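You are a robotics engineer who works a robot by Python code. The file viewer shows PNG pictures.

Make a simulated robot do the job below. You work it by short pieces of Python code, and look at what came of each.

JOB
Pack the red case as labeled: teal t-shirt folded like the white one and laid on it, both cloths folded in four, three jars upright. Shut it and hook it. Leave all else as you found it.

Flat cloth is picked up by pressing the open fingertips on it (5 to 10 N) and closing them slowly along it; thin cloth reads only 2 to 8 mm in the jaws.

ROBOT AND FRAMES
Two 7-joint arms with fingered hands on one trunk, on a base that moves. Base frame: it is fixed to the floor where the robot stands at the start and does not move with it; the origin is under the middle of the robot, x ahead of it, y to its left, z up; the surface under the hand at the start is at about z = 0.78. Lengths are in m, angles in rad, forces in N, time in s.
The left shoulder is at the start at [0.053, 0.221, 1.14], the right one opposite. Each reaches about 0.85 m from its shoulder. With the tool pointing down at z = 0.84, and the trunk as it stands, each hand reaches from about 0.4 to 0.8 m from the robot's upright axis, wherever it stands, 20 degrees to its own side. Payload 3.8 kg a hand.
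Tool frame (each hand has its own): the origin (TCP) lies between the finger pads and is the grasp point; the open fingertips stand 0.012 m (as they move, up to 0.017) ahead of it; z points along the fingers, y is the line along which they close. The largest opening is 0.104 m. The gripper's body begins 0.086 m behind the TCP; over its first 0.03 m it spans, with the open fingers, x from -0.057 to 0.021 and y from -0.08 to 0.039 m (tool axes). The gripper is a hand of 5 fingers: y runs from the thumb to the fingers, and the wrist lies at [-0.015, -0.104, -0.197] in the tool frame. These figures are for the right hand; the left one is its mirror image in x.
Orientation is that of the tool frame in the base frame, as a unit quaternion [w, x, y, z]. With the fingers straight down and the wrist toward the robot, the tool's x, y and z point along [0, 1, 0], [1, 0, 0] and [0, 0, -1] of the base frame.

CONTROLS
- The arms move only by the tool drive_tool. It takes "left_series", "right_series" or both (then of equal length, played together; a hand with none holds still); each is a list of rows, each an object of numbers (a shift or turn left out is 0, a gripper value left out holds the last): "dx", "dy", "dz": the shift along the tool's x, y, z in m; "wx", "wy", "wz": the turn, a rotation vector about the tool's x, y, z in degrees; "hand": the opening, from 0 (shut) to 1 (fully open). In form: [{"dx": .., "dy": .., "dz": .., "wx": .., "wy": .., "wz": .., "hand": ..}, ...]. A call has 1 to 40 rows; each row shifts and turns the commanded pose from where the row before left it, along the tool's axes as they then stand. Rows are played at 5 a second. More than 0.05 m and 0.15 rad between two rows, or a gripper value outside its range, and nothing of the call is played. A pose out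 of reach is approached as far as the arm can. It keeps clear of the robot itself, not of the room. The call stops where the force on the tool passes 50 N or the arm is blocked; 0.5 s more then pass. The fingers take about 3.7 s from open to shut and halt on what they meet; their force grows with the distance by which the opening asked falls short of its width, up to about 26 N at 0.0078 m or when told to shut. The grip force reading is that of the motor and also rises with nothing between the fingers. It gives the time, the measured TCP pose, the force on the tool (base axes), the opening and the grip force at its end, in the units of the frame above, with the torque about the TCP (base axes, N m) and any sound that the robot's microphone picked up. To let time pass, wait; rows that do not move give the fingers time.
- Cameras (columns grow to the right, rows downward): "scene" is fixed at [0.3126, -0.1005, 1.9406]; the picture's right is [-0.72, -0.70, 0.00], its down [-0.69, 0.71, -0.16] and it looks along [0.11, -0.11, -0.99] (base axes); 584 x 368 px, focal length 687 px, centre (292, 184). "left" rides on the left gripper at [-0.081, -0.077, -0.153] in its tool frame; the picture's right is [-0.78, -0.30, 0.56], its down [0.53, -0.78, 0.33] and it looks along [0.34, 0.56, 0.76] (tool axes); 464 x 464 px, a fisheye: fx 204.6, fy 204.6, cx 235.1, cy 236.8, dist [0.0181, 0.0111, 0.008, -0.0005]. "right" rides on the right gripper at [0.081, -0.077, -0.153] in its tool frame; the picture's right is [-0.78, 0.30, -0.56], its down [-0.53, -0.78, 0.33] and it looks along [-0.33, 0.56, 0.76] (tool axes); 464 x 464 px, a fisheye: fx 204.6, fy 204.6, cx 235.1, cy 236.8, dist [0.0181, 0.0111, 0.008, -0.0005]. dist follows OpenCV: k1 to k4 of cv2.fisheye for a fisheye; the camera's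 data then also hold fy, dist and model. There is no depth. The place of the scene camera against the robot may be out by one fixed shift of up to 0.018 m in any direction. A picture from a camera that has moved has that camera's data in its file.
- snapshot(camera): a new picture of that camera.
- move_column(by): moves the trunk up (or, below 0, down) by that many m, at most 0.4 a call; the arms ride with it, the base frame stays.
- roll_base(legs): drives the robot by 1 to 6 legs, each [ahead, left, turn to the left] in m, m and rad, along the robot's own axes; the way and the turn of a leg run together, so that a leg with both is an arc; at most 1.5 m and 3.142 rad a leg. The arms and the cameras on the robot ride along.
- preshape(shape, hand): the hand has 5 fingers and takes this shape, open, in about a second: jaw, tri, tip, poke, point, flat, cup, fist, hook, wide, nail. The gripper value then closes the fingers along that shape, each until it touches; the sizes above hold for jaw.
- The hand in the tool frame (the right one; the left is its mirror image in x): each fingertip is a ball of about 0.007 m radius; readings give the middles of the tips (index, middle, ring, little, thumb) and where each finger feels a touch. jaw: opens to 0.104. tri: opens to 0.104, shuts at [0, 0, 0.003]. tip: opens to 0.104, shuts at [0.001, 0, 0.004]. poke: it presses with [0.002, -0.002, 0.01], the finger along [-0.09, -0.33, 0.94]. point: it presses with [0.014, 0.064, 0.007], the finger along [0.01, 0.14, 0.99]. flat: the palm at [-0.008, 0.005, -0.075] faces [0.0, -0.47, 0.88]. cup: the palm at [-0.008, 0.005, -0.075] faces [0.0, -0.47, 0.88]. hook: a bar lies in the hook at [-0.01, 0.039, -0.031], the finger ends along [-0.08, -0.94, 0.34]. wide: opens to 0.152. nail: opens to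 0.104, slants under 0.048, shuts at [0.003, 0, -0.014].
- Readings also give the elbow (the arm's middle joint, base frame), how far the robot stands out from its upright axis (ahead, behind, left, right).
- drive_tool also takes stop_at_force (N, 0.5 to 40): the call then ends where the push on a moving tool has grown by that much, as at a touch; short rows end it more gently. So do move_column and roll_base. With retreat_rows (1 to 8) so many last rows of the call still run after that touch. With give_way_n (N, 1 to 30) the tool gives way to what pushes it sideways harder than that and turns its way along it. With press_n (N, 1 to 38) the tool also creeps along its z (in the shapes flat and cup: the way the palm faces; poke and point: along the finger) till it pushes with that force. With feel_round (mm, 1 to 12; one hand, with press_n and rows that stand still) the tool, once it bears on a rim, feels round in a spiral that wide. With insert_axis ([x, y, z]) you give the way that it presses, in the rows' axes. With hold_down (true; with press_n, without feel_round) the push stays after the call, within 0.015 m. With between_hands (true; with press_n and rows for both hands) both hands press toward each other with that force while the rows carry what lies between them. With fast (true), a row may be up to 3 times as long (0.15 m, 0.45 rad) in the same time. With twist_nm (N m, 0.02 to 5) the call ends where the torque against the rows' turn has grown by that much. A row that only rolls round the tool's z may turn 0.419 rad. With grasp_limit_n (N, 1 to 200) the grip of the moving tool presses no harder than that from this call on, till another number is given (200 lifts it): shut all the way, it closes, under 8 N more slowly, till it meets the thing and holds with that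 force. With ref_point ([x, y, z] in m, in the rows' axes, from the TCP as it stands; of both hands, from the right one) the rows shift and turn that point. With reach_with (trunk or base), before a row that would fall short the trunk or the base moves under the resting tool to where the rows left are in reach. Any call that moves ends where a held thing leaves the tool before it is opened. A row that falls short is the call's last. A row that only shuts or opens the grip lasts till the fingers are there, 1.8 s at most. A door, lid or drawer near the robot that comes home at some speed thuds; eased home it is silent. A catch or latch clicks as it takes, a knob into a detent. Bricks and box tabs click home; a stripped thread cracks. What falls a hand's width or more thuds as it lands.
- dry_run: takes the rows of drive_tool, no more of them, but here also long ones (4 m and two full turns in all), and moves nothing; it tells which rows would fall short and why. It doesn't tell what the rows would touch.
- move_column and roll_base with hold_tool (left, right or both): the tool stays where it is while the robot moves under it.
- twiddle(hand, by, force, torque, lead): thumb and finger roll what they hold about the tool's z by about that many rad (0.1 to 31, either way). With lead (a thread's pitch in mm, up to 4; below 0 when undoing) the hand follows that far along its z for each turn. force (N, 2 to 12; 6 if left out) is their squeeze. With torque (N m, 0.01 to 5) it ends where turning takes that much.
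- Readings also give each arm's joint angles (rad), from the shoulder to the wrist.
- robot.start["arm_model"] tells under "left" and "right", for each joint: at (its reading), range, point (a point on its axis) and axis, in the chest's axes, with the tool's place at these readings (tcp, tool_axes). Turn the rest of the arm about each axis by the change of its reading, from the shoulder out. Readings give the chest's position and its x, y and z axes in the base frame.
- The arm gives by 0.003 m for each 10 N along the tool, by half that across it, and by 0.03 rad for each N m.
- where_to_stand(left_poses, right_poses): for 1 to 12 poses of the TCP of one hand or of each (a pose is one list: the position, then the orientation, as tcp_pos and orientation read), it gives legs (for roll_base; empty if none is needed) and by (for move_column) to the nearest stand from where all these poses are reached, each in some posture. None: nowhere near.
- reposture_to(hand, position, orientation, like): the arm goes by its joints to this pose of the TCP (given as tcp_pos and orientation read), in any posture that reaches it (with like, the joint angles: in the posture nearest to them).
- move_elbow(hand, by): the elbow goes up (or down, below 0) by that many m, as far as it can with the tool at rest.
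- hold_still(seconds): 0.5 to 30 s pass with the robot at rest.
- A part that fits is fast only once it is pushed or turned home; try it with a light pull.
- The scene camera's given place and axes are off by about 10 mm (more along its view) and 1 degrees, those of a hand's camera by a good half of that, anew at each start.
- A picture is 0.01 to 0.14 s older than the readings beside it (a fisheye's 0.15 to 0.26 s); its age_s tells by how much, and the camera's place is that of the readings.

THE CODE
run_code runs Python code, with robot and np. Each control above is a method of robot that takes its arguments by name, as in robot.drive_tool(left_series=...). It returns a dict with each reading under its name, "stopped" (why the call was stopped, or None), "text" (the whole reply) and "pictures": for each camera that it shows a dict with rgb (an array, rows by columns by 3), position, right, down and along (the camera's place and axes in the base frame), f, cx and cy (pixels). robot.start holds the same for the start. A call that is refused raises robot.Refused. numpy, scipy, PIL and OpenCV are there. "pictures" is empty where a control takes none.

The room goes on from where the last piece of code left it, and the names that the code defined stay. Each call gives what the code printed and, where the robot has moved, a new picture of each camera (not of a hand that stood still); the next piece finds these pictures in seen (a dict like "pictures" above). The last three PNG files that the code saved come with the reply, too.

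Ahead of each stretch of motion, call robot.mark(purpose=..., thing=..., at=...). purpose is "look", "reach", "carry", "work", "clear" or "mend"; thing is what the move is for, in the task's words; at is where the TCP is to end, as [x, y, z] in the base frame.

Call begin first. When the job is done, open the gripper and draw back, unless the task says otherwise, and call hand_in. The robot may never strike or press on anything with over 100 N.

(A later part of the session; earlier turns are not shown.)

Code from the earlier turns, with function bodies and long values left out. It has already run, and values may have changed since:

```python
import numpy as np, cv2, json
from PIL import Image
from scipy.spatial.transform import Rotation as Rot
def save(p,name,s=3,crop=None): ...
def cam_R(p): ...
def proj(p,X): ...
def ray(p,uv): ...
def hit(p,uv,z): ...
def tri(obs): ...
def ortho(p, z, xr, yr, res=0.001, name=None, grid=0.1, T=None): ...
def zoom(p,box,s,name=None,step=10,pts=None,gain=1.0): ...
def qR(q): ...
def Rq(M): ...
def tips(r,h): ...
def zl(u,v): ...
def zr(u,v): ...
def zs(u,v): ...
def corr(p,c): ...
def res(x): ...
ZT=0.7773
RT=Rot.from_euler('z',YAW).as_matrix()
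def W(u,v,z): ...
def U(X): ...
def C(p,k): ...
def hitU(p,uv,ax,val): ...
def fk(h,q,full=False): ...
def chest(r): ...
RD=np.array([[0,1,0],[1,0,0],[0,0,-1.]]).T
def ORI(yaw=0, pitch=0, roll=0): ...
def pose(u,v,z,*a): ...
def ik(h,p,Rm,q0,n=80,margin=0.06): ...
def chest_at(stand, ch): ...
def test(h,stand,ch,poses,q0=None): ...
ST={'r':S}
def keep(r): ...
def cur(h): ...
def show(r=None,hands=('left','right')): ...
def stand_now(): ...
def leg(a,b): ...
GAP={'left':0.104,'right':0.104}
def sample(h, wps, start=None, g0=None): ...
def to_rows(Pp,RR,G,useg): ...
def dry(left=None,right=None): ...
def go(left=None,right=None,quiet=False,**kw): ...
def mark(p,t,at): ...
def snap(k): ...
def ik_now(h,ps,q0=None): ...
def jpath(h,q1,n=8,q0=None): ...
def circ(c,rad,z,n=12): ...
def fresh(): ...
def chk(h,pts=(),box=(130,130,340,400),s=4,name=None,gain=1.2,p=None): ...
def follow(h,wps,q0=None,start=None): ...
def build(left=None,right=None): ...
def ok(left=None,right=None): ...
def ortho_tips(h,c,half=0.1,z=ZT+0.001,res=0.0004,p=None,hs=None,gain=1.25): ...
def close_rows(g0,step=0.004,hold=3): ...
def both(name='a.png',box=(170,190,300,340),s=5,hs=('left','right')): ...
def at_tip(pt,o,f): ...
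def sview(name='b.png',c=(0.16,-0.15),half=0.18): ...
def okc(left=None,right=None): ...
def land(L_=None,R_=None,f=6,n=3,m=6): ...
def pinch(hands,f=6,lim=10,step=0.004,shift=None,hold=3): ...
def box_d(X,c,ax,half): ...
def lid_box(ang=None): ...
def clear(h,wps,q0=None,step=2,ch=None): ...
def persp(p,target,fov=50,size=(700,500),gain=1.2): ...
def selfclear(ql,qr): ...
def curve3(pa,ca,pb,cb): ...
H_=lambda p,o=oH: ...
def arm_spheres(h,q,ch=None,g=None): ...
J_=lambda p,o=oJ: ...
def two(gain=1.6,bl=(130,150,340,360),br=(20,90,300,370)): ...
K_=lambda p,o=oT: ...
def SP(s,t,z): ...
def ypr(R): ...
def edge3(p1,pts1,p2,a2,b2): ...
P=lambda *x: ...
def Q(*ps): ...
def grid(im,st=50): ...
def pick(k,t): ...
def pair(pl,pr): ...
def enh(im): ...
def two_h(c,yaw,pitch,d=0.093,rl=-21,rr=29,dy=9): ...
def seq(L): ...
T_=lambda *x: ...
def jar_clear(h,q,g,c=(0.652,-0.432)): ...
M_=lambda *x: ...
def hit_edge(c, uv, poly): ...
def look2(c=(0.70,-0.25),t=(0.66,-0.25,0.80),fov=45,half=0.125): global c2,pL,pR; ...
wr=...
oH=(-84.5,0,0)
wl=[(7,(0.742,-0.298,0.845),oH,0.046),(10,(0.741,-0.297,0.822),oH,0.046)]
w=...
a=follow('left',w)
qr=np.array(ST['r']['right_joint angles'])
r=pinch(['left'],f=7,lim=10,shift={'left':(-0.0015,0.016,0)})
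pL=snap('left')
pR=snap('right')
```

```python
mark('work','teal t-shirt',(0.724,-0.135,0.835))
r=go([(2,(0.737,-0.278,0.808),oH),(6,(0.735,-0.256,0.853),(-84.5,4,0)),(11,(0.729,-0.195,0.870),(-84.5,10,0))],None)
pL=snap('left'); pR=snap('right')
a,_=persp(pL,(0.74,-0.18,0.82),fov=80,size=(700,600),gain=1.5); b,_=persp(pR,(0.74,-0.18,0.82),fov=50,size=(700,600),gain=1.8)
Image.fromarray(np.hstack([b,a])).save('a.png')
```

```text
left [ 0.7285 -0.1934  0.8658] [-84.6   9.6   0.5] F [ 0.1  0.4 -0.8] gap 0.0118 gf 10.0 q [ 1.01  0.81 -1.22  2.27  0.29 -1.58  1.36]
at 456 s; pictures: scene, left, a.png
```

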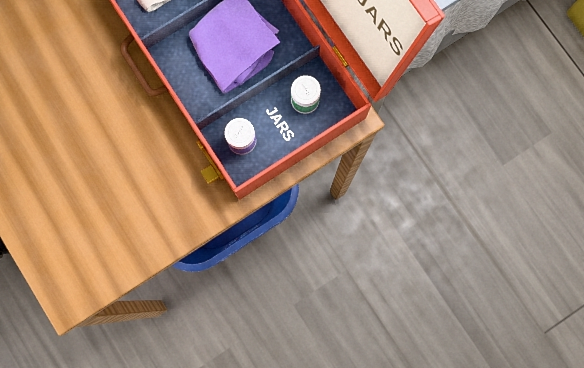

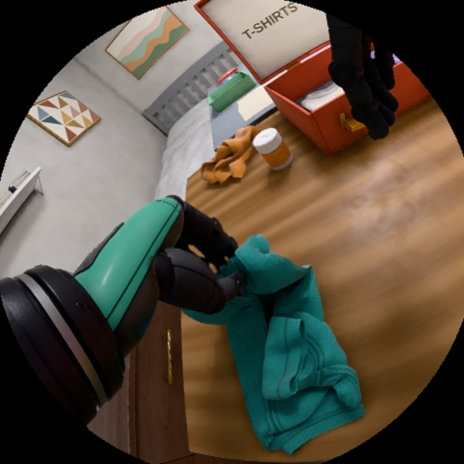

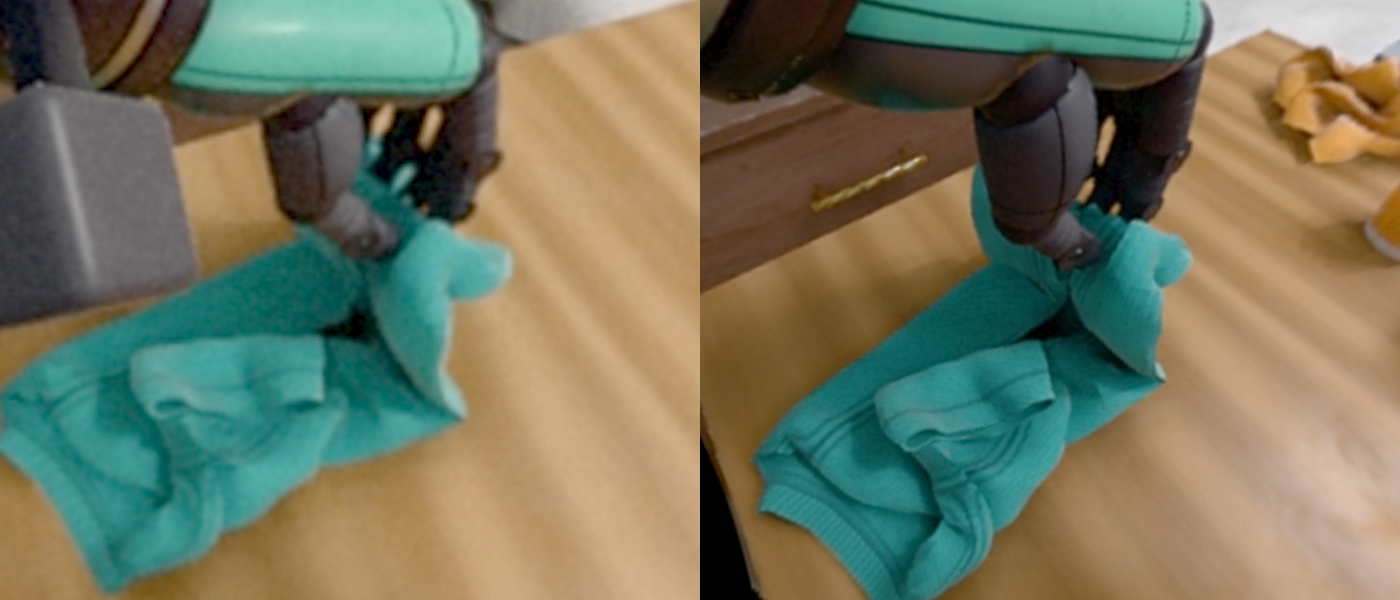

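```python
r=go([(3,(0.726,-0.158,0.860),(-84.5,12,0)),(7,(0.724,-0.135,0.836),(-84.5,14,0))],None)
pL=snap('left'); pR=snap('right')
Image.fromarray(np.hstack([ortho_tips('right',(0.74,-0.13),half=0.14,p=pR,res=0.0004,gain=1.8,z=ZT+0.012,hs=['left']),ortho_tips('left',(0.74,-0.13),half=0.14,p=pL,res=0.0004,gain=1.5,z=ZT+0.012)])).save('a.png')
print(U(pL['position']),U(pR['position']))
```

```text
left [ 0.7238 -0.1356  0.8357] [-84.5  13.8  -0.5] F [-0.1  0.3 -0.5] gap 0.0118 gf 9.0 q [ 0.9   0.86 -1.36  2.42  0.02 -1.62  1.5 ]
[ 0.6358 -0.0327  0.9639] [ 0.5589 -0.0972  1.0879]
at 458 s; pictures: scene, left, a.png
```

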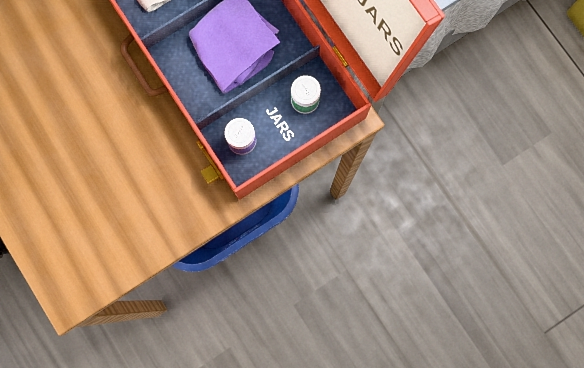

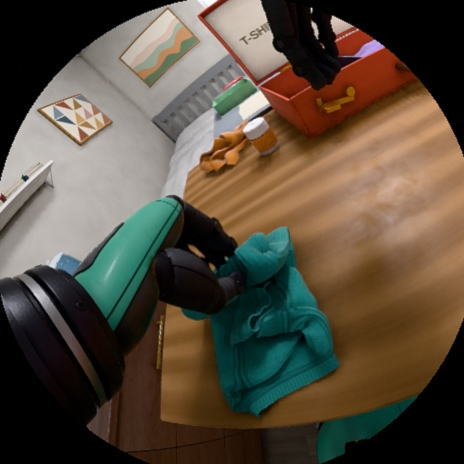

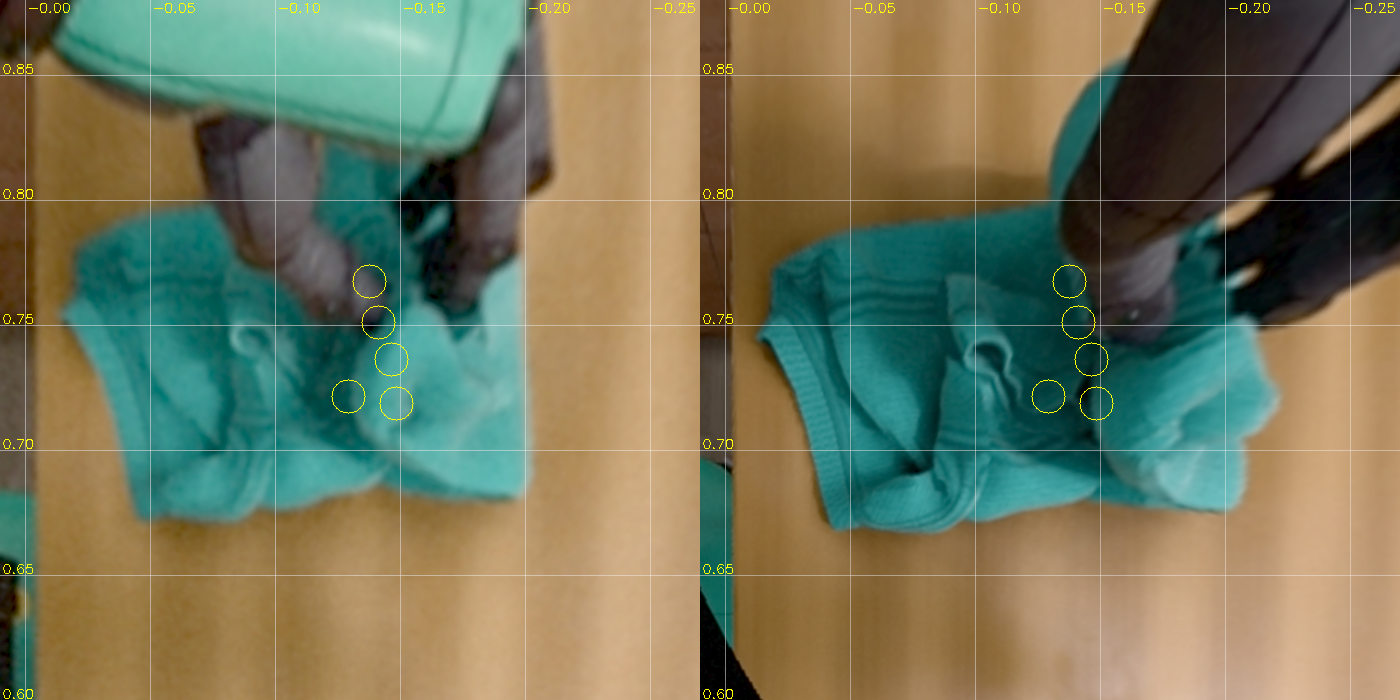

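```python
def TH(c,yaw=0,pitch=0,d=0.092,toe=22,lean=14,g=None):
    a=np.radians(yaw); e=np.array([np.cos(a),np.sin(a),0])*d/2; c=np.array(c,float)
    P=RT@Rot.from_euler('z',-90+yaw,degrees=True).as_matrix()@Rot.from_euler('y',-pitch,degrees=True).as_matrix()
    Rl=P@Rot.from_euler('z',-toe,degrees=True).as_matrix()@Rot.from_euler('x',-lean,degrees=True).as_matrix()@RD
    Rr=P@Rot.from_euler('z',toe,degrees=True).as_matrix()@Rot.from_euler('x',lean,degrees=True).as_matrix()@RD
    return (tuple(c+e),Rl,g),(tuple(c-e),Rr,g)
def SQ(L):
    wl=[];wr=[]
    for x in L:
        a,b=TH(*x[1:2],**x[2]); wl.append((x[0],)+a); wr.append((x[0],)+b)
    return wl,wr
qL0=np.array(ST['r']['left_joint angles']); qR0=np.array(ST['r']['right_joint angles'])
G0=dict(GAP)
for toe,lean in [(8,27),(15,22),(22,14),(22,18),(28,12),(28,16),(35,10)]:
    for gp in (0.05,):
        GAP['left']=GAP['right']=gp
        a,b=TH((0.748,-0.19,0.80),3,-15,0.092,toe,lean)
        ql,el=ik_now('left',a[0]+(a[1],),qL0); qr,er=ik_now('right',b[0]+(b[1],),qR0)
        print(toe,lean,ql.round(2),round(el,3),qr.round(2),round(er,3),selfclear(ql,qr))
GAP.update(G0)
```

```text
8 27 [ 0.96  1.18 -1.17  1.96  1.28 -0.8   0.85] 0.0 [ 0.94  0.44 -1.12  1.74  0.82 -1.13  1.13] 0.0 (np.float64(0.045), 'finger', 'finger')
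15 22 [ 1.01  1.15 -1.2   1.92  1.34 -0.86  0.68] 0.0 [ 0.98  0.42 -1.14  1.69  0.9  -1.14  0.96] 0.0 (np.float64(0.038), 'finger', 'finger')
22 14 [ 1.07  1.1  -1.22  1.91  1.32 -0.94  0.55] 0.0 [ 1.04  0.38 -1.18  1.65  0.92 -1.2   0.81] 0.0 (np.float64(0.017), 'cam', 'cam')
22 18 [ 1.06  1.12 -1.22  1.88  1.41 -0.89  0.5 ] 0.0 [ 1.02  0.4  -1.15  1.65  0.97 -1.15  0.8 ] 0.0 (np.float64(0.031), 'finger', 'finger')
28 12 [ 1.1   1.09 -1.25  1.88  1.39 -0.94  0.4 ] 0.0 [ 1.06  0.37 -1.18  1.62  0.98 -1.18  0.67] 0.0 (np.float64(0.02), 'finger', 'finger')
28 16 [ 1.09  1.1  -1.24  1.84  1.48 -0.91  0.35] 0.0 [ 1.03  0.39 -1.15  1.61  1.03 -1.15  0.66] 0.0 (np.float64(0.022), 'finger', 'finger')
35 10 [ 1.13  1.08 -1.27  1.84  1.47 -0.94  0.22] 0.0 [ 1.07  0.36 -1.18  1.58  1.05 -1.17  0.51] 0.0 (np.float64(0.008), 'finger', 'finger')
at 458 s; pictures: none, as the robot has not moved
```

```python
for toe in (5,12,18,24,30):
  for roll in (14,18,22,26):
    GAP['left']=GAP['right']=0.05
    c=np.array((0.748,-0.19,0.80)); e=np.array([0.046,0.002,0])
    ql,el=ik_now('left',tuple(c+e)+(-87-toe,-14,-roll),qL0); qr,er=ik_now('right',tuple(c-e)+(-87+toe,-14,roll),qR0)
    print(toe,roll,selfclear(ql,qr),end=' | ')
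  print()
GAP.update(G0)
```

```text
5 14 (np.float64(-0.046), 'cam', 'cam') | 5 18 (np.float64(-0.02), 'cam', 'cam') | 5 22 (np.float64(0.005), 'cam', 'cam') | 5 26 (np.float64(0.031), 'cam', 'cam') | 
12 14 (np.float64(-0.035), 'cam', 'cam') | 12 18 (np.float64(-0.01), 'cam', 'cam') | 12 22 (np.float64(0.015), 'cam', 'cam') | 12 26 (np.float64(0.04), 'cam', 'cam') | 
18 14 (np.float64(-0.024), 'cam', 'cam') | 18 18 (np.float64(-0.001), 'cam', 'cam') | 18 22 (np.float64(0.024), 'cam', 'cam') | 18 26 (np.float64(0.035), 'finger', 'finger') | 
24 14 (np.float64(-0.014), 'cam', 'cam') | 24 18 (np.float64(0.009), 'cam', 'cam') | 24 22 (np.float64(0.029), 'finger', 'finger') | 24 26 (np.float64(0.03), 'finger', 'finger') | 
30 14 (np.float64(-0.002), 'cam', 'cam') | 30 18 (np.float64(0.017), 'finger', 'finger') | 30 22 (np.float64(0.019), 'finger', 'finger') | 30 26 (np.float64(0.022), 'finger', 'finger') |
at 458 s; pictures: none, as the robot has not moved
```

```python
oLc=(-103,-14,-23); oRc=(-71,-14,23)
wl=[(1,None,None,0.008),(5,(0.724,-0.135,0.838),None,0.046),(9,(0.728,-0.14,0.888),(-86,8,-3),None),(17,(0.80,-0.195,0.875),oLc,0.05),(20,(0.80,-0.195,0.865),oLc,0.05)]
wr=[(8,None,None,None),(14,(0.59,-0.19,0.905),(-63,-10,19),0.055),(20,(0.695,-0.20,0.865),oRc,0.05)]
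a=follow('left',wl); b=follow('right',wr)
GAP['left']=GAP['right']=0.05
for i in range(0,21,2): print(i,a[i][0].round(2),round(a[i][1],4),b[i][0].round(2),round(b[i][1],4),selfclear(a[i][0],b[i][0]))
GAP.update(G0)
print(ok(wl,wr))
```

```text
0 [ 0.9   0.86 -1.36  2.41  0.02 -1.62  1.5 ] 0.0 [ 1.1   0.88 -0.96  2.1   1.18 -1.28  0.51] 0.0 (np.float64(0.106), 'cam', 'cam')
2 [ 0.9   0.86 -1.36  2.42  0.02 -1.62  1.5 ] 0.0 [ 1.1   0.88 -0.96  2.1   1.18 -1.28  0.51] 0.0 (np.float64(0.106), 'cam', 'cam')
4 [ 0.9   0.86 -1.36  2.42  0.02 -1.62  1.5 ] 0.0 [ 1.1   0.88 -0.96  2.1   1.18 -1.28  0.51] 0.0 (np.float64(0.105), 'cam', 'cam')
6 [ 0.92  0.87 -1.34  2.44  0.06 -1.63  1.49] 0.0 [ 1.1   0.88 -0.96  2.1   1.18 -1.28  0.51] 0.0 (np.float64(0.096), 'cam', 'cam')
8 [ 0.97  0.89 -1.23  2.47  0.27 -1.64  1.44] 0.0 [ 1.1   0.88 -0.96  2.1   1.18 -1.28  0.51] 0.0 (np.float64(0.067), 'cam', 'cam')
10 [ 0.99  0.95 -1.14  2.46  0.44 -1.55  1.39] 0.0 [ 1.1   0.86 -0.96  2.08  1.18 -1.29  0.55] 0.0 (np.float64(0.063), 'cam', 'cam')
12 [ 0.98  1.08 -1.04  2.36  0.74 -1.3   1.23] 0.0 [ 1.1   0.8  -0.97  2.02  1.18 -1.3   0.63] 0.0 (np.float64(0.079), 'cam', 'cam')
14 [ 0.99  1.15 -0.98  2.18  1.1  -1.13  0.96] 0.0 [ 1.1   0.74 -0.98  1.97  1.17 -1.3   0.71] 0.0 (np.float64(0.106), 'cam', 'cam')
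16 [ 1.    1.15 -0.96  2.02  1.34 -1.1   0.72] 0.0 [ 1.1   0.63 -1.03  1.9   1.09 -1.3   0.82] 0.0 (np.float64(0.104), 'cam', 'cam')
18 [ 0.99  1.14 -0.96  1.98  1.37 -1.09  0.68] 0.0 [ 1.11  0.49 -1.08  1.81  1.01 -1.3   0.93] 0.0 (np.float64(0.063), 'cam', 'cam')
20 [ 0.98  1.14 -0.97  1.98  1.36 -1.08  0.68] 0.0 [ 1.11  0.42 -1.11  1.75  0.97 -1.29  0.98] 0.0 (np.float64(0.04), 'cam', 'cam')
True
at 458 s; pictures: scene
```

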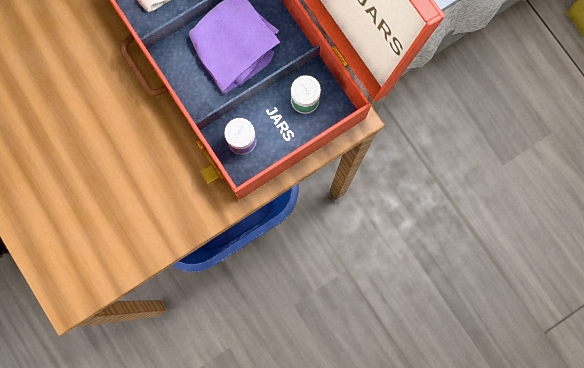

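```python
mark('reach','teal t-shirt',(0.80,-0.195,0.865))
r=go(wl,wr)
pL=snap('left'); pR=snap('right')
Image.fromarray(np.hstack([ortho_tips('right',(0.74,-0.13),half=0.14,p=pR,res=0.0004,gain=1.8,z=ZT+0.015),ortho_tips('left',(0.74,-0.13),half=0.14,p=pL,res=0.0004,gain=1.5,z=ZT+0.015)])).save('a.png')
print(U(pL['position']),U(pR['position']))
```

```text
left [ 0.8007 -0.1951  0.8658] [-103.   -14.1  -22.9] F [ 0.9  1.2 -1.1] gap 0.049 gf 0.1 q [ 0.98  1.14 -0.96  1.98  1.36 -1.08  0.68]
right [ 0.6957 -0.2004  0.8656] [-70.8 -13.6  23.1] F [-0.1  0.2  0.5] gap 0.0504 gf 0.1 q [ 1.1   0.42 -1.09  1.76  0.96 -1.3   0.97]
[ 0.7944 -0.1587  1.0486] [ 0.7005 -0.1634  1.0498]
at 464 s; pictures: scene, right, left, a.png
```

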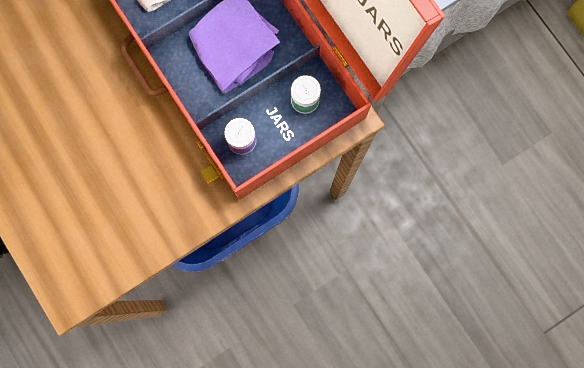

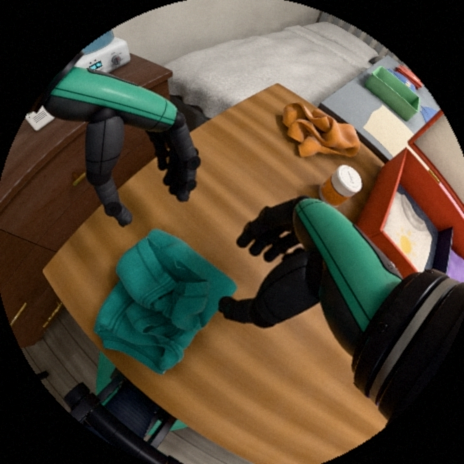

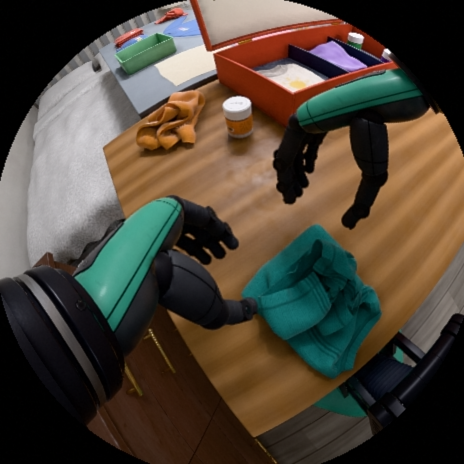

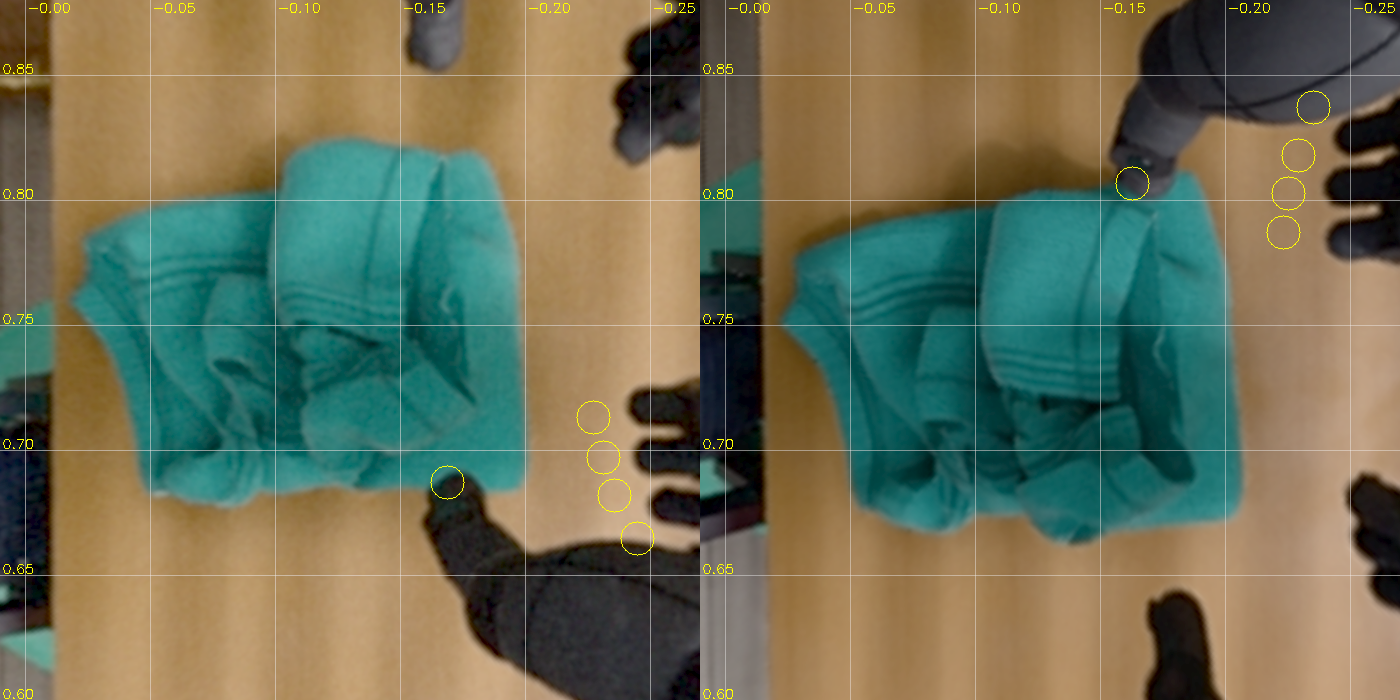

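```python
oLc=(-101,-8,-24); oRc=(-73,-8,24)
def th_(pt,o,g): return tuple(at_tip(pt,o,(0,-0.007-g/2,0.002)))
TL=np.array([0.787,-0.168]); TR=np.array([0.702,-0.171]); g_=0.04
def path(T,o): return [(4,th_((T[0],T[1]-0.026,0.838),o,g_),o,g_),(7,th_((T[0],T[1]-0.022,0.817),o,g_),o,g_),(11,th_((T[0],T[1],0.808),o,g_),o,g_)]
wl=path(TL,oLc); wr=path(TR,oRc)
a=follow('left',wl); b=follow('right',wr); G0=dict(GAP); GAP['left']=GAP['right']=g_
for i in range(0,12,2): print(i,a[i][0].round(2),b[i][0].round(2),selfclear(a[i][0],b[i][0]))
GAP.update(G0); print(np.round(wl[-1][1],4),np.round(wr[-1][1],4))
for o,T,sx in((oLc,wl[-1][1],-1),(oRc,wr[-1][1],1)):
    print([(np.array(T)+RT.T@ORI(*o)@np.array(f)).round(4) for f in [(sx*0.008,0.027,0.003),(-sx*0.009,0.027,0.004),(0,-0.027,0.002)]])
print(ok(wl,wr))
# where each camera sees the other hand's tips
Image.fromarray(np.hstack([zoom(pR,(70,120,260,260),4,None,20,proj(pR,tips(ST['r'],'left')),1.8),zoom(pL,(240,120,430,260),4,None,20,proj(pL,tips(ST['r'],'right')),1.6)])).save('a.png')
```

```text
0 [ 0.98  1.14 -0.96  1.98  1.36 -1.08  0.68] [ 1.1   0.42 -1.09  1.75  0.96 -1.3   0.97] (np.float64(0.04), 'cam', 'cam')
2 [ 0.95  1.11 -0.97  1.96  1.29 -1.01  0.7 ] [ 1.08  0.41 -1.1   1.73  0.9  -1.23  0.98] (np.float64(0.031), 'cam', 'cam')
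4 [ 0.92  1.08 -0.99  1.93  1.21 -0.93  0.72] [ 1.04  0.4  -1.12  1.7   0.83 -1.15  0.99] (np.float64(0.022), 'cam', 'cam')
6 [ 0.9   1.07 -1.    1.92  1.19 -0.89  0.72] [ 1.02  0.4  -1.14  1.69  0.81 -1.12  0.98] (np.float64(0.022), 'cam', 'cam')
8 [ 0.87  1.08 -1.01  1.94  1.17 -0.87  0.73] [ 1.    0.41 -1.15  1.7   0.79 -1.11  1.  ] (np.float64(0.022), 'cam', 'cam')
10 [ 0.85  1.12 -1.01  1.98  1.15 -0.85  0.76] [ 0.98  0.42 -1.16  1.75  0.75 -1.11  1.03] (np.float64(0.022), 'cam', 'cam')
[ 0.7826 -0.1947  0.8061] [ 0.7091 -0.197   0.8061]
[array([ 0.7692, -0.2193,  0.8028]), array([ 0.7842, -0.2212,  0.7951]), array([ 0.787, -0.168,  0.808])]
[array([ 0.7251, -0.2202,  0.8028]), array([ 0.7103, -0.2236,  0.7951]), array([ 0.702, -0.171,  0.808])]
True
at 464 s; pictures: scene, a.png
```

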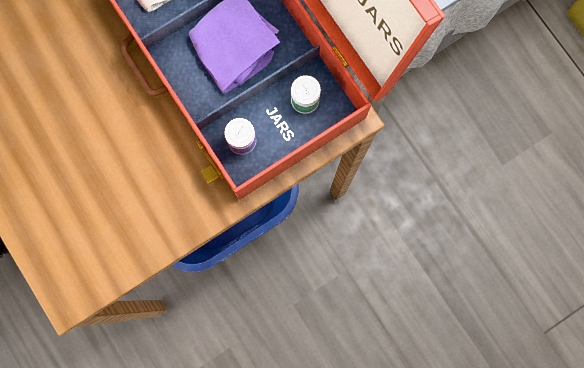

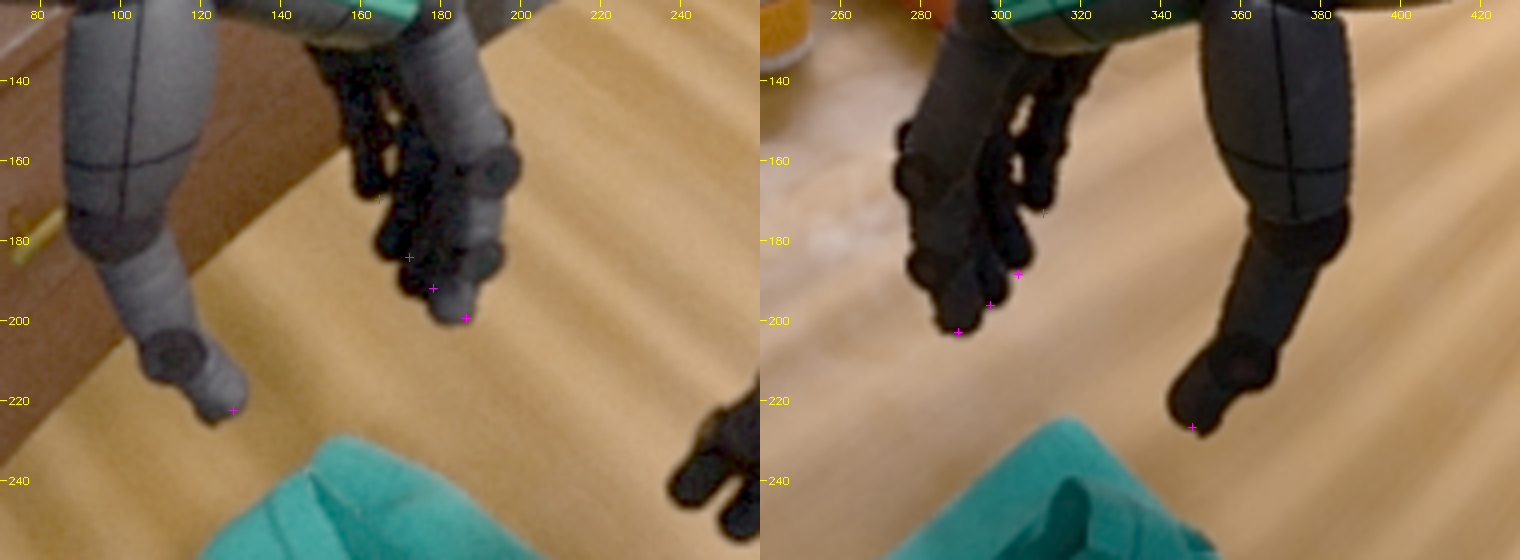

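```python
mark('reach','teal t-shirt',wl[-1][1])
for h in('left','right'):
    r=keep(robot.preshape(shape='tri',hand=h)); GAP[h]=0.104
def path(T,o): return [(7,th_((T[0],T[1]-0.026,0.838),o,g_),o,g_),(10,th_((T[0],T[1]-0.022,0.817),o,g_),o,g_),(14,th_((T[0],T[1],0.808),o,g_),o,g_)]
wl=path(TL,oLc); wr=path(TR,oRc)
# narrow the fingers before the hands close in
wl=[(4,(0.798,-0.208,0.86),None,0.055)]+[(w[0]+2,)+w[1:] for w in wl]; wr=[(4,(0.696,-0.212,0.86),None,0.055)]+[(w[0]+2,)+w[1:] for w in wr]
r=go(wl,wr)
def look3(c=(0.745,-0.16),half=0.11,z=ZT+0.015):
    global pL,pR
    pL=snap('left'); pR=snap('right')
    Image.fromarray(np.hstack([ortho_tips('right',c,half=half,p=pR,res=half/360,gain=1.8,z=z),ortho_tips('left',c,half=half,p=pL,res=half/360,gain=1.5,z=z)])).save('a.png')
    for h in('left','right'): print(h,[U(x).round(4) for x in tips(ST['r'],h)[[0,1,4]]])
look3()
```

```text
left [ 0.7829 -0.1944  0.8058] [-101.1   -7.8  -23.9] F [ 0.8  0.7 -1.5] gap 0.0412 gf 0.2 q [ 0.83  1.13 -1.    2.    1.13 -0.84  0.76]
right [ 0.7081 -0.197   0.8057] [-73.2  -8.2  24.1] F [0.4 0.1 0.8] gap 0.0398 gf 0.1 q [ 0.97  0.43 -1.16  1.76  0.75 -1.11  1.04]
left [array([ 0.7687, -0.2188,  0.802 ]), array([ 0.7846, -0.2206,  0.7944]), array([ 0.787 , -0.1669,  0.8068])]
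right [array([ 0.7251, -0.2197,  0.803 ]), array([ 0.7094, -0.2231,  0.7948]), array([ 0.7014, -0.1692,  0.8073])]
at 470 s; pictures: scene, right, left, a.png
```

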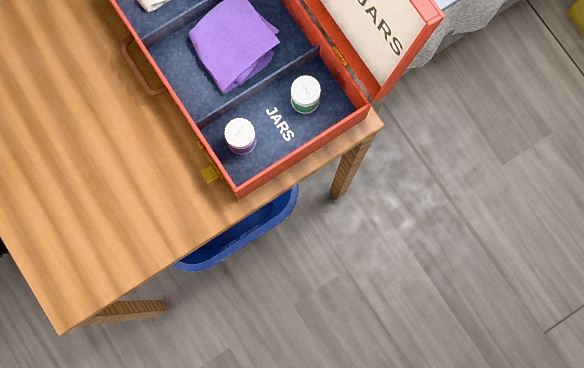

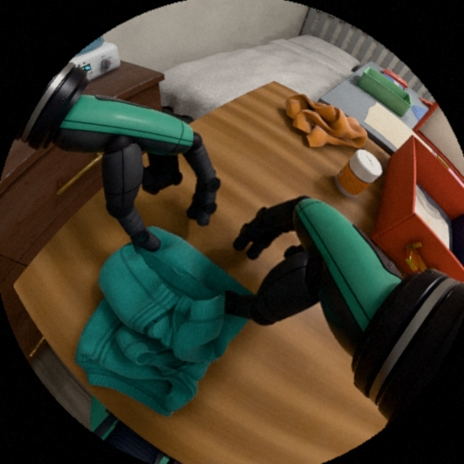

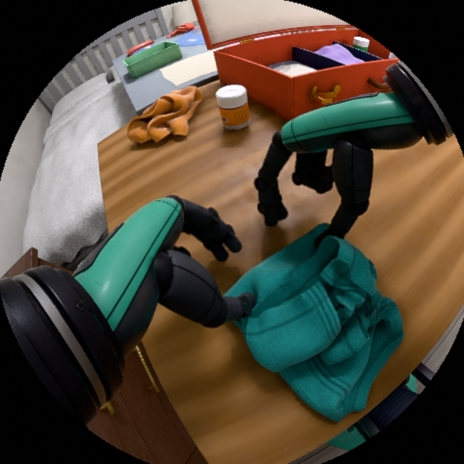

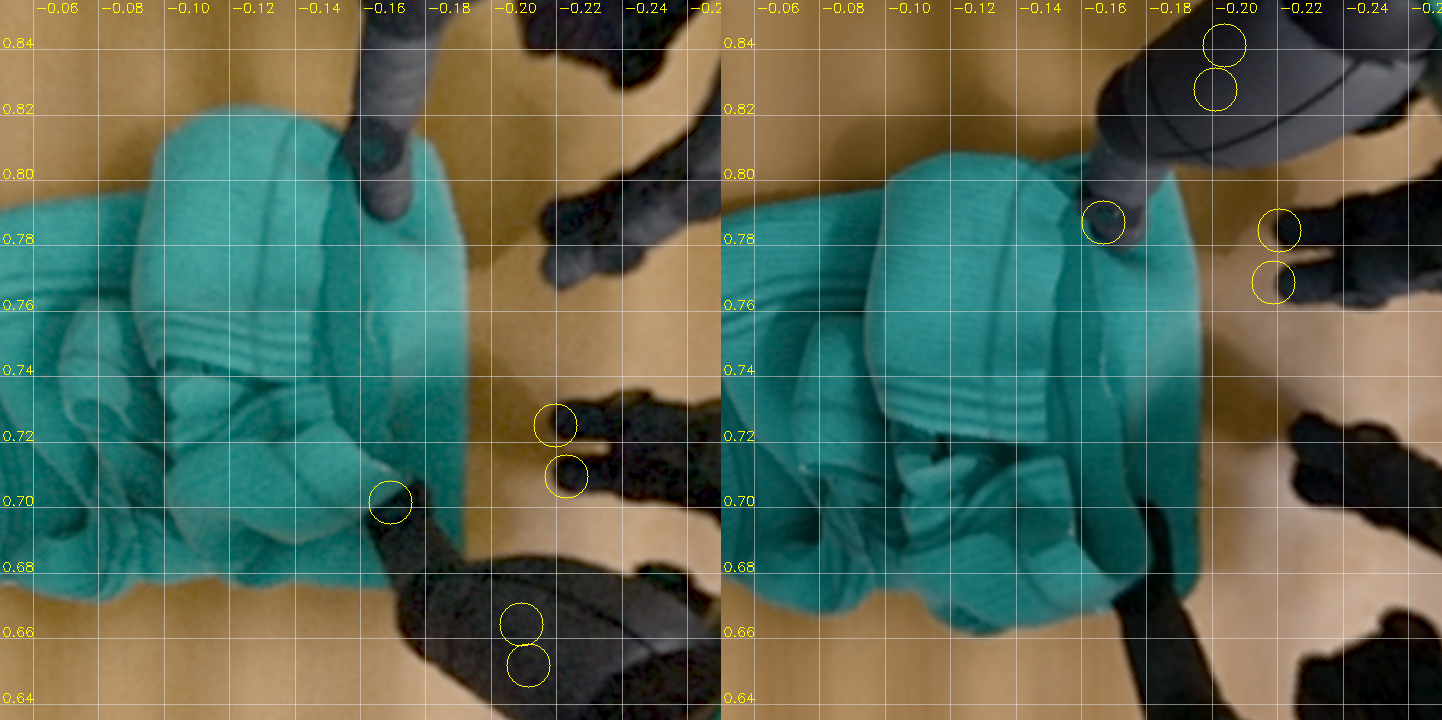

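```python
r=land(L_=(0.7835,-0.190,0.7935),R_=(0.7065,-0.1925,0.7935),f=6,n=4,m=5)
look3()
```

```text
left [ 0.7831 -0.1911  0.7956] [-101.    -7.4  -23.8] F [ 2.  -0.7  5.1] gap 0.0412 gf 0.1 q [ 0.8   1.13 -1.01  1.99  1.11 -0.81  0.77]
right [ 0.7078 -0.1921  0.7946] [-73.2  -7.8  24.2] F [ 0.  -0.2  6.7] gap 0.0398 gf 0.0 q [ 0.95  0.44 -1.17  1.76  0.72 -1.09  1.05]
  | left_touch: [-, [0.0121, 0.0254, 0.0109], -, -, -]
  | right_touch: [-, [-0.012, 0.0254, 0.0125], -, -, -]
left [array([ 0.7689, -0.2156,  0.792 ]), array([ 0.7843, -0.2174,  0.7856]), array([ 0.7872, -0.1635,  0.7964])]
right [array([ 0.7248, -0.2149,  0.7921]), array([ 0.7089, -0.217 ,  0.7833]), array([ 0.701 , -0.1643,  0.796 ])]
at 472 s; pictures: scene, right, left, a.png
```

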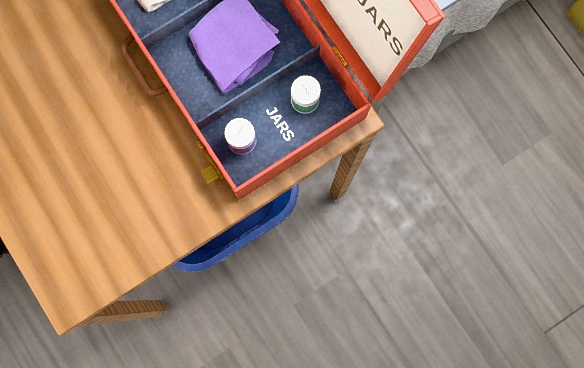

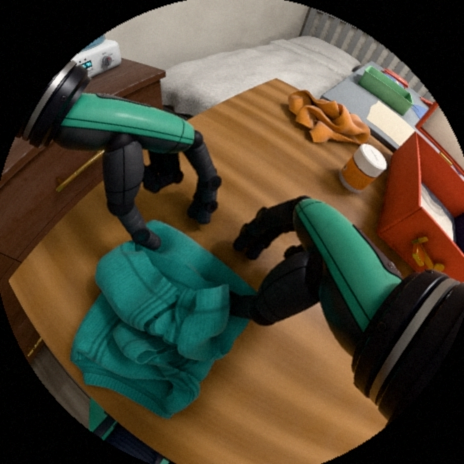

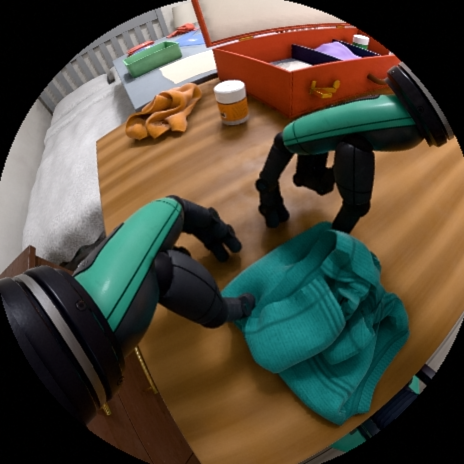

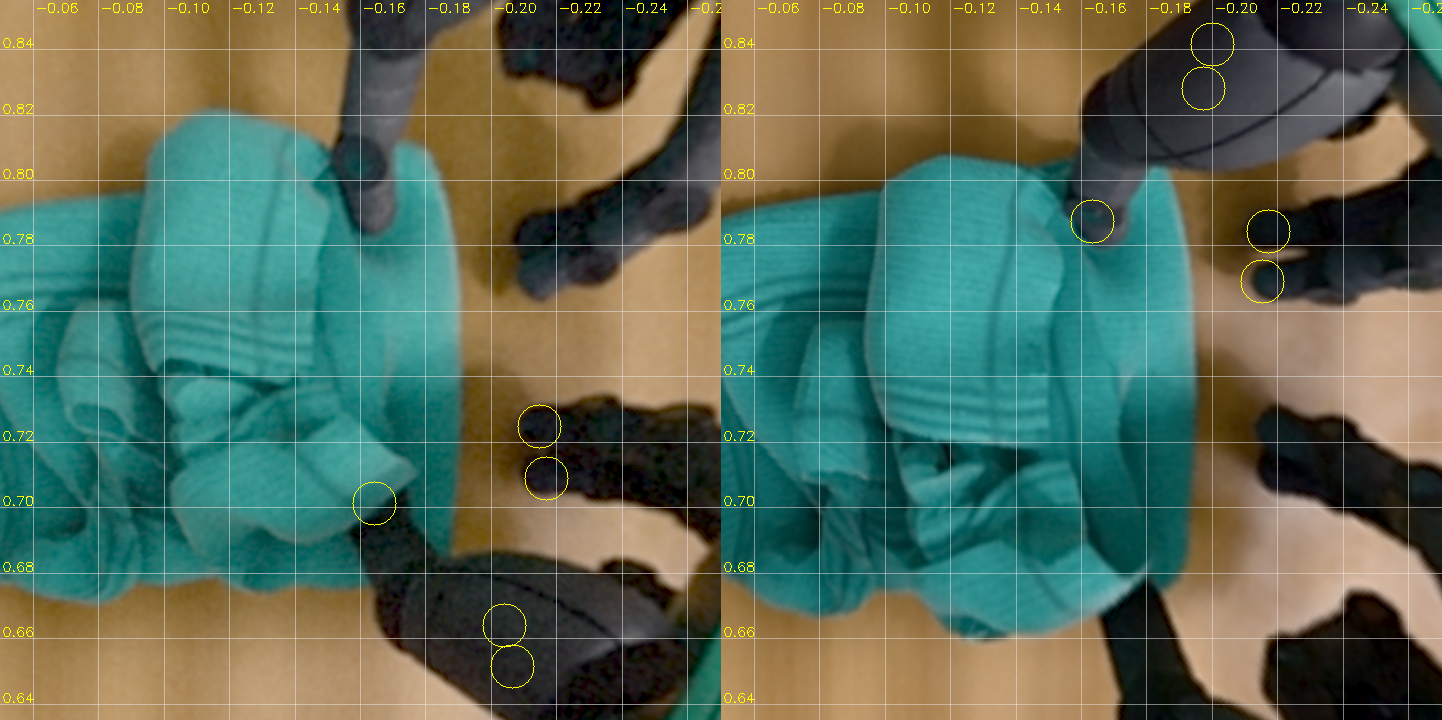

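```python
oL2=(-101,-3.5,-24); oR2=(-73,-3.5,24)
mL=U(tips(ST['r'],'left')[1]); mR=U(tips(ST['r'],'right')[1])
fl=ST['r']['left_fingertips'][1]; fr=ST['r']['right_fingertips'][1]
mark('reach','teal t-shirt',(0.786,-0.177,0.793))
r=go([(3,at_tip(mL,oL2,fl),oL2)],[(3,at_tip(mR,oR2,fr),oR2)],press_n=6)
r=pinch(['left','right'],f=6,lim=10,shift={'left':(0.0027,0.0137,0),'right':(-0.004,0.0134,0)})
look3()
```

```text
left [ 0.7829 -0.1905  0.7948] [-101.    -3.7  -24. ] F [2.6 0.6 5.4] gap 0.0403 gf 0.1 q [ 0.76  1.16 -1.    2.02  1.04 -0.73  0.8 ]
right [ 0.7076 -0.1903  0.7939] [-73.3  -3.8  23.8] F [-0.9  0.6  7.1] gap 0.0395 gf 0.1 q [ 0.92  0.46 -1.18  1.81  0.64 -1.04  1.07]
  | left_touch: [-, [0.013, 0.0251, 0.0119], -, -, -]
  | right_touch: [-, [-0.0128, 0.0254, 0.0117], -, -, -]
left [ 0.7834 -0.1769  0.7916] [-101.1   -3.7  -24.1] F [ 1.1 -1.9  5.4] gap 0.0146 gf 9.8 q [ 0.73  1.19 -1.    2.07  1.01 -0.71  0.83]
right [ 0.7049 -0.1784  0.7918] [-73.2  -3.7  23.8] F [-0.  -1.3  7.1] gap 0.0095 gf 9.7 q [ 0.9   0.48 -1.18  1.86  0.61 -1.05  1.09]
  | left_touch: [-, [0.0129, 0.0088, 0.0096], -, -, -]
left tips [-0.0074, 0.0098, 0.0022] [0.0085, 0.0111, 0.0024] [-0.0017, -0.0055, -0.0003]
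right tips [0.0084, 0.0102, 0.0025] [-0.0089, 0.0105, 0.0026] [0.0027, -0.0057, 0.0011]
left [array([ 0.774 , -0.1851,  0.792 ]), array([ 0.7879, -0.1887,  0.7852]), array([ 0.783 , -0.1713,  0.7929])]
right [array([ 0.7162, -0.1857,  0.7922]), array([ 0.701 , -0.1901,  0.7852]), array([ 0.706 , -0.1721,  0.7923])]
at 476 s; pictures: scene, right, left, a.png
```

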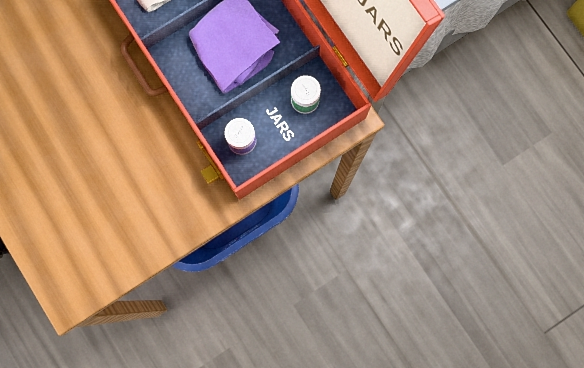

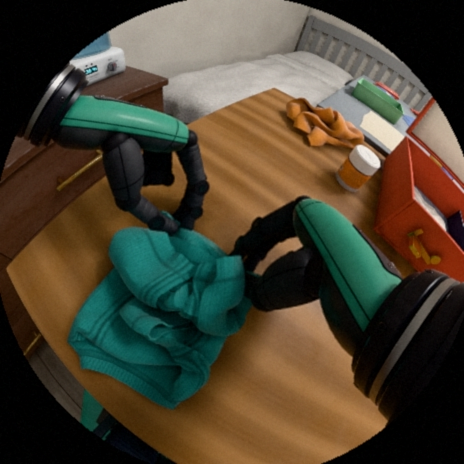

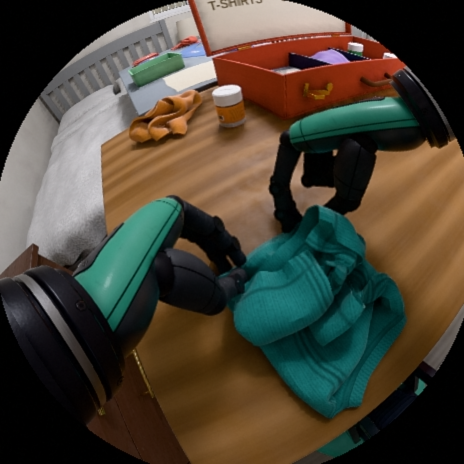

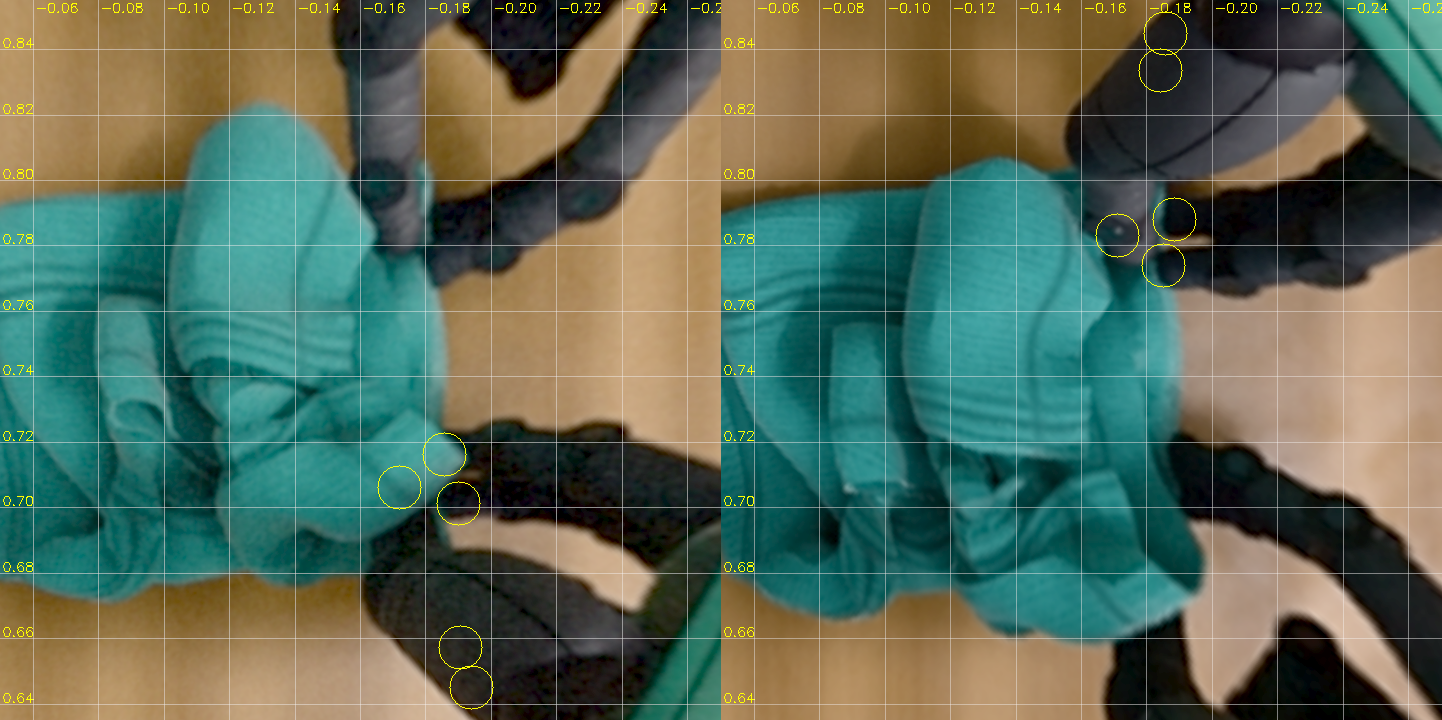

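```python
mark('carry','teal t-shirt',(0.785,-0.15,0.87))
oL3=(-100,0,-24); oR3=(-74,0,24)
r=go([(2,(0.7834,-0.177,0.803),oL2),(8,(0.784,-0.165,0.865),oL3)],[(2,(0.7049,-0.178,0.803),oR2),(8,(0.704,-0.167,0.865),oR3)])
def side2(t,fov=75):
    global pL,pR
    pL=snap('left'); pR=snap('right')
    a,_=persp(pL,t,fov=fov,size=(700,700),gain=1.5); b,_=persp(pR,t,fov=fov,size=(700,700),gain=1.8)
    Image.fromarray(np.hstack([b,a])).save('a.png')
side2((0.745,-0.14,0.83))
```

```text
STOPPED: stopped in row 8 (left hand): the held thing left the tool; the commanded pose is now the measured one
left [ 0.7838 -0.1643  0.8594] [-100.    -0.4  -24.1] F [ 0.9  0.6 -1.5] gap 0.0 gf 0.8 q [ 0.76  1.32 -0.92  2.25  1.04 -0.75  0.93]
right [ 0.7033 -0.1666  0.8588] [-73.7  -0.6  24. ] F [0.1 0.3 0. ] gap 0.009 gf 9.9 q [ 0.94  0.52 -1.12  2.03  0.61 -1.18  1.16]
  | stopped in row 8 (left hand): the held thing left the tool; the commanded pose is now the measured one
at 478 s; pictures: scene, right, left, a.png
```

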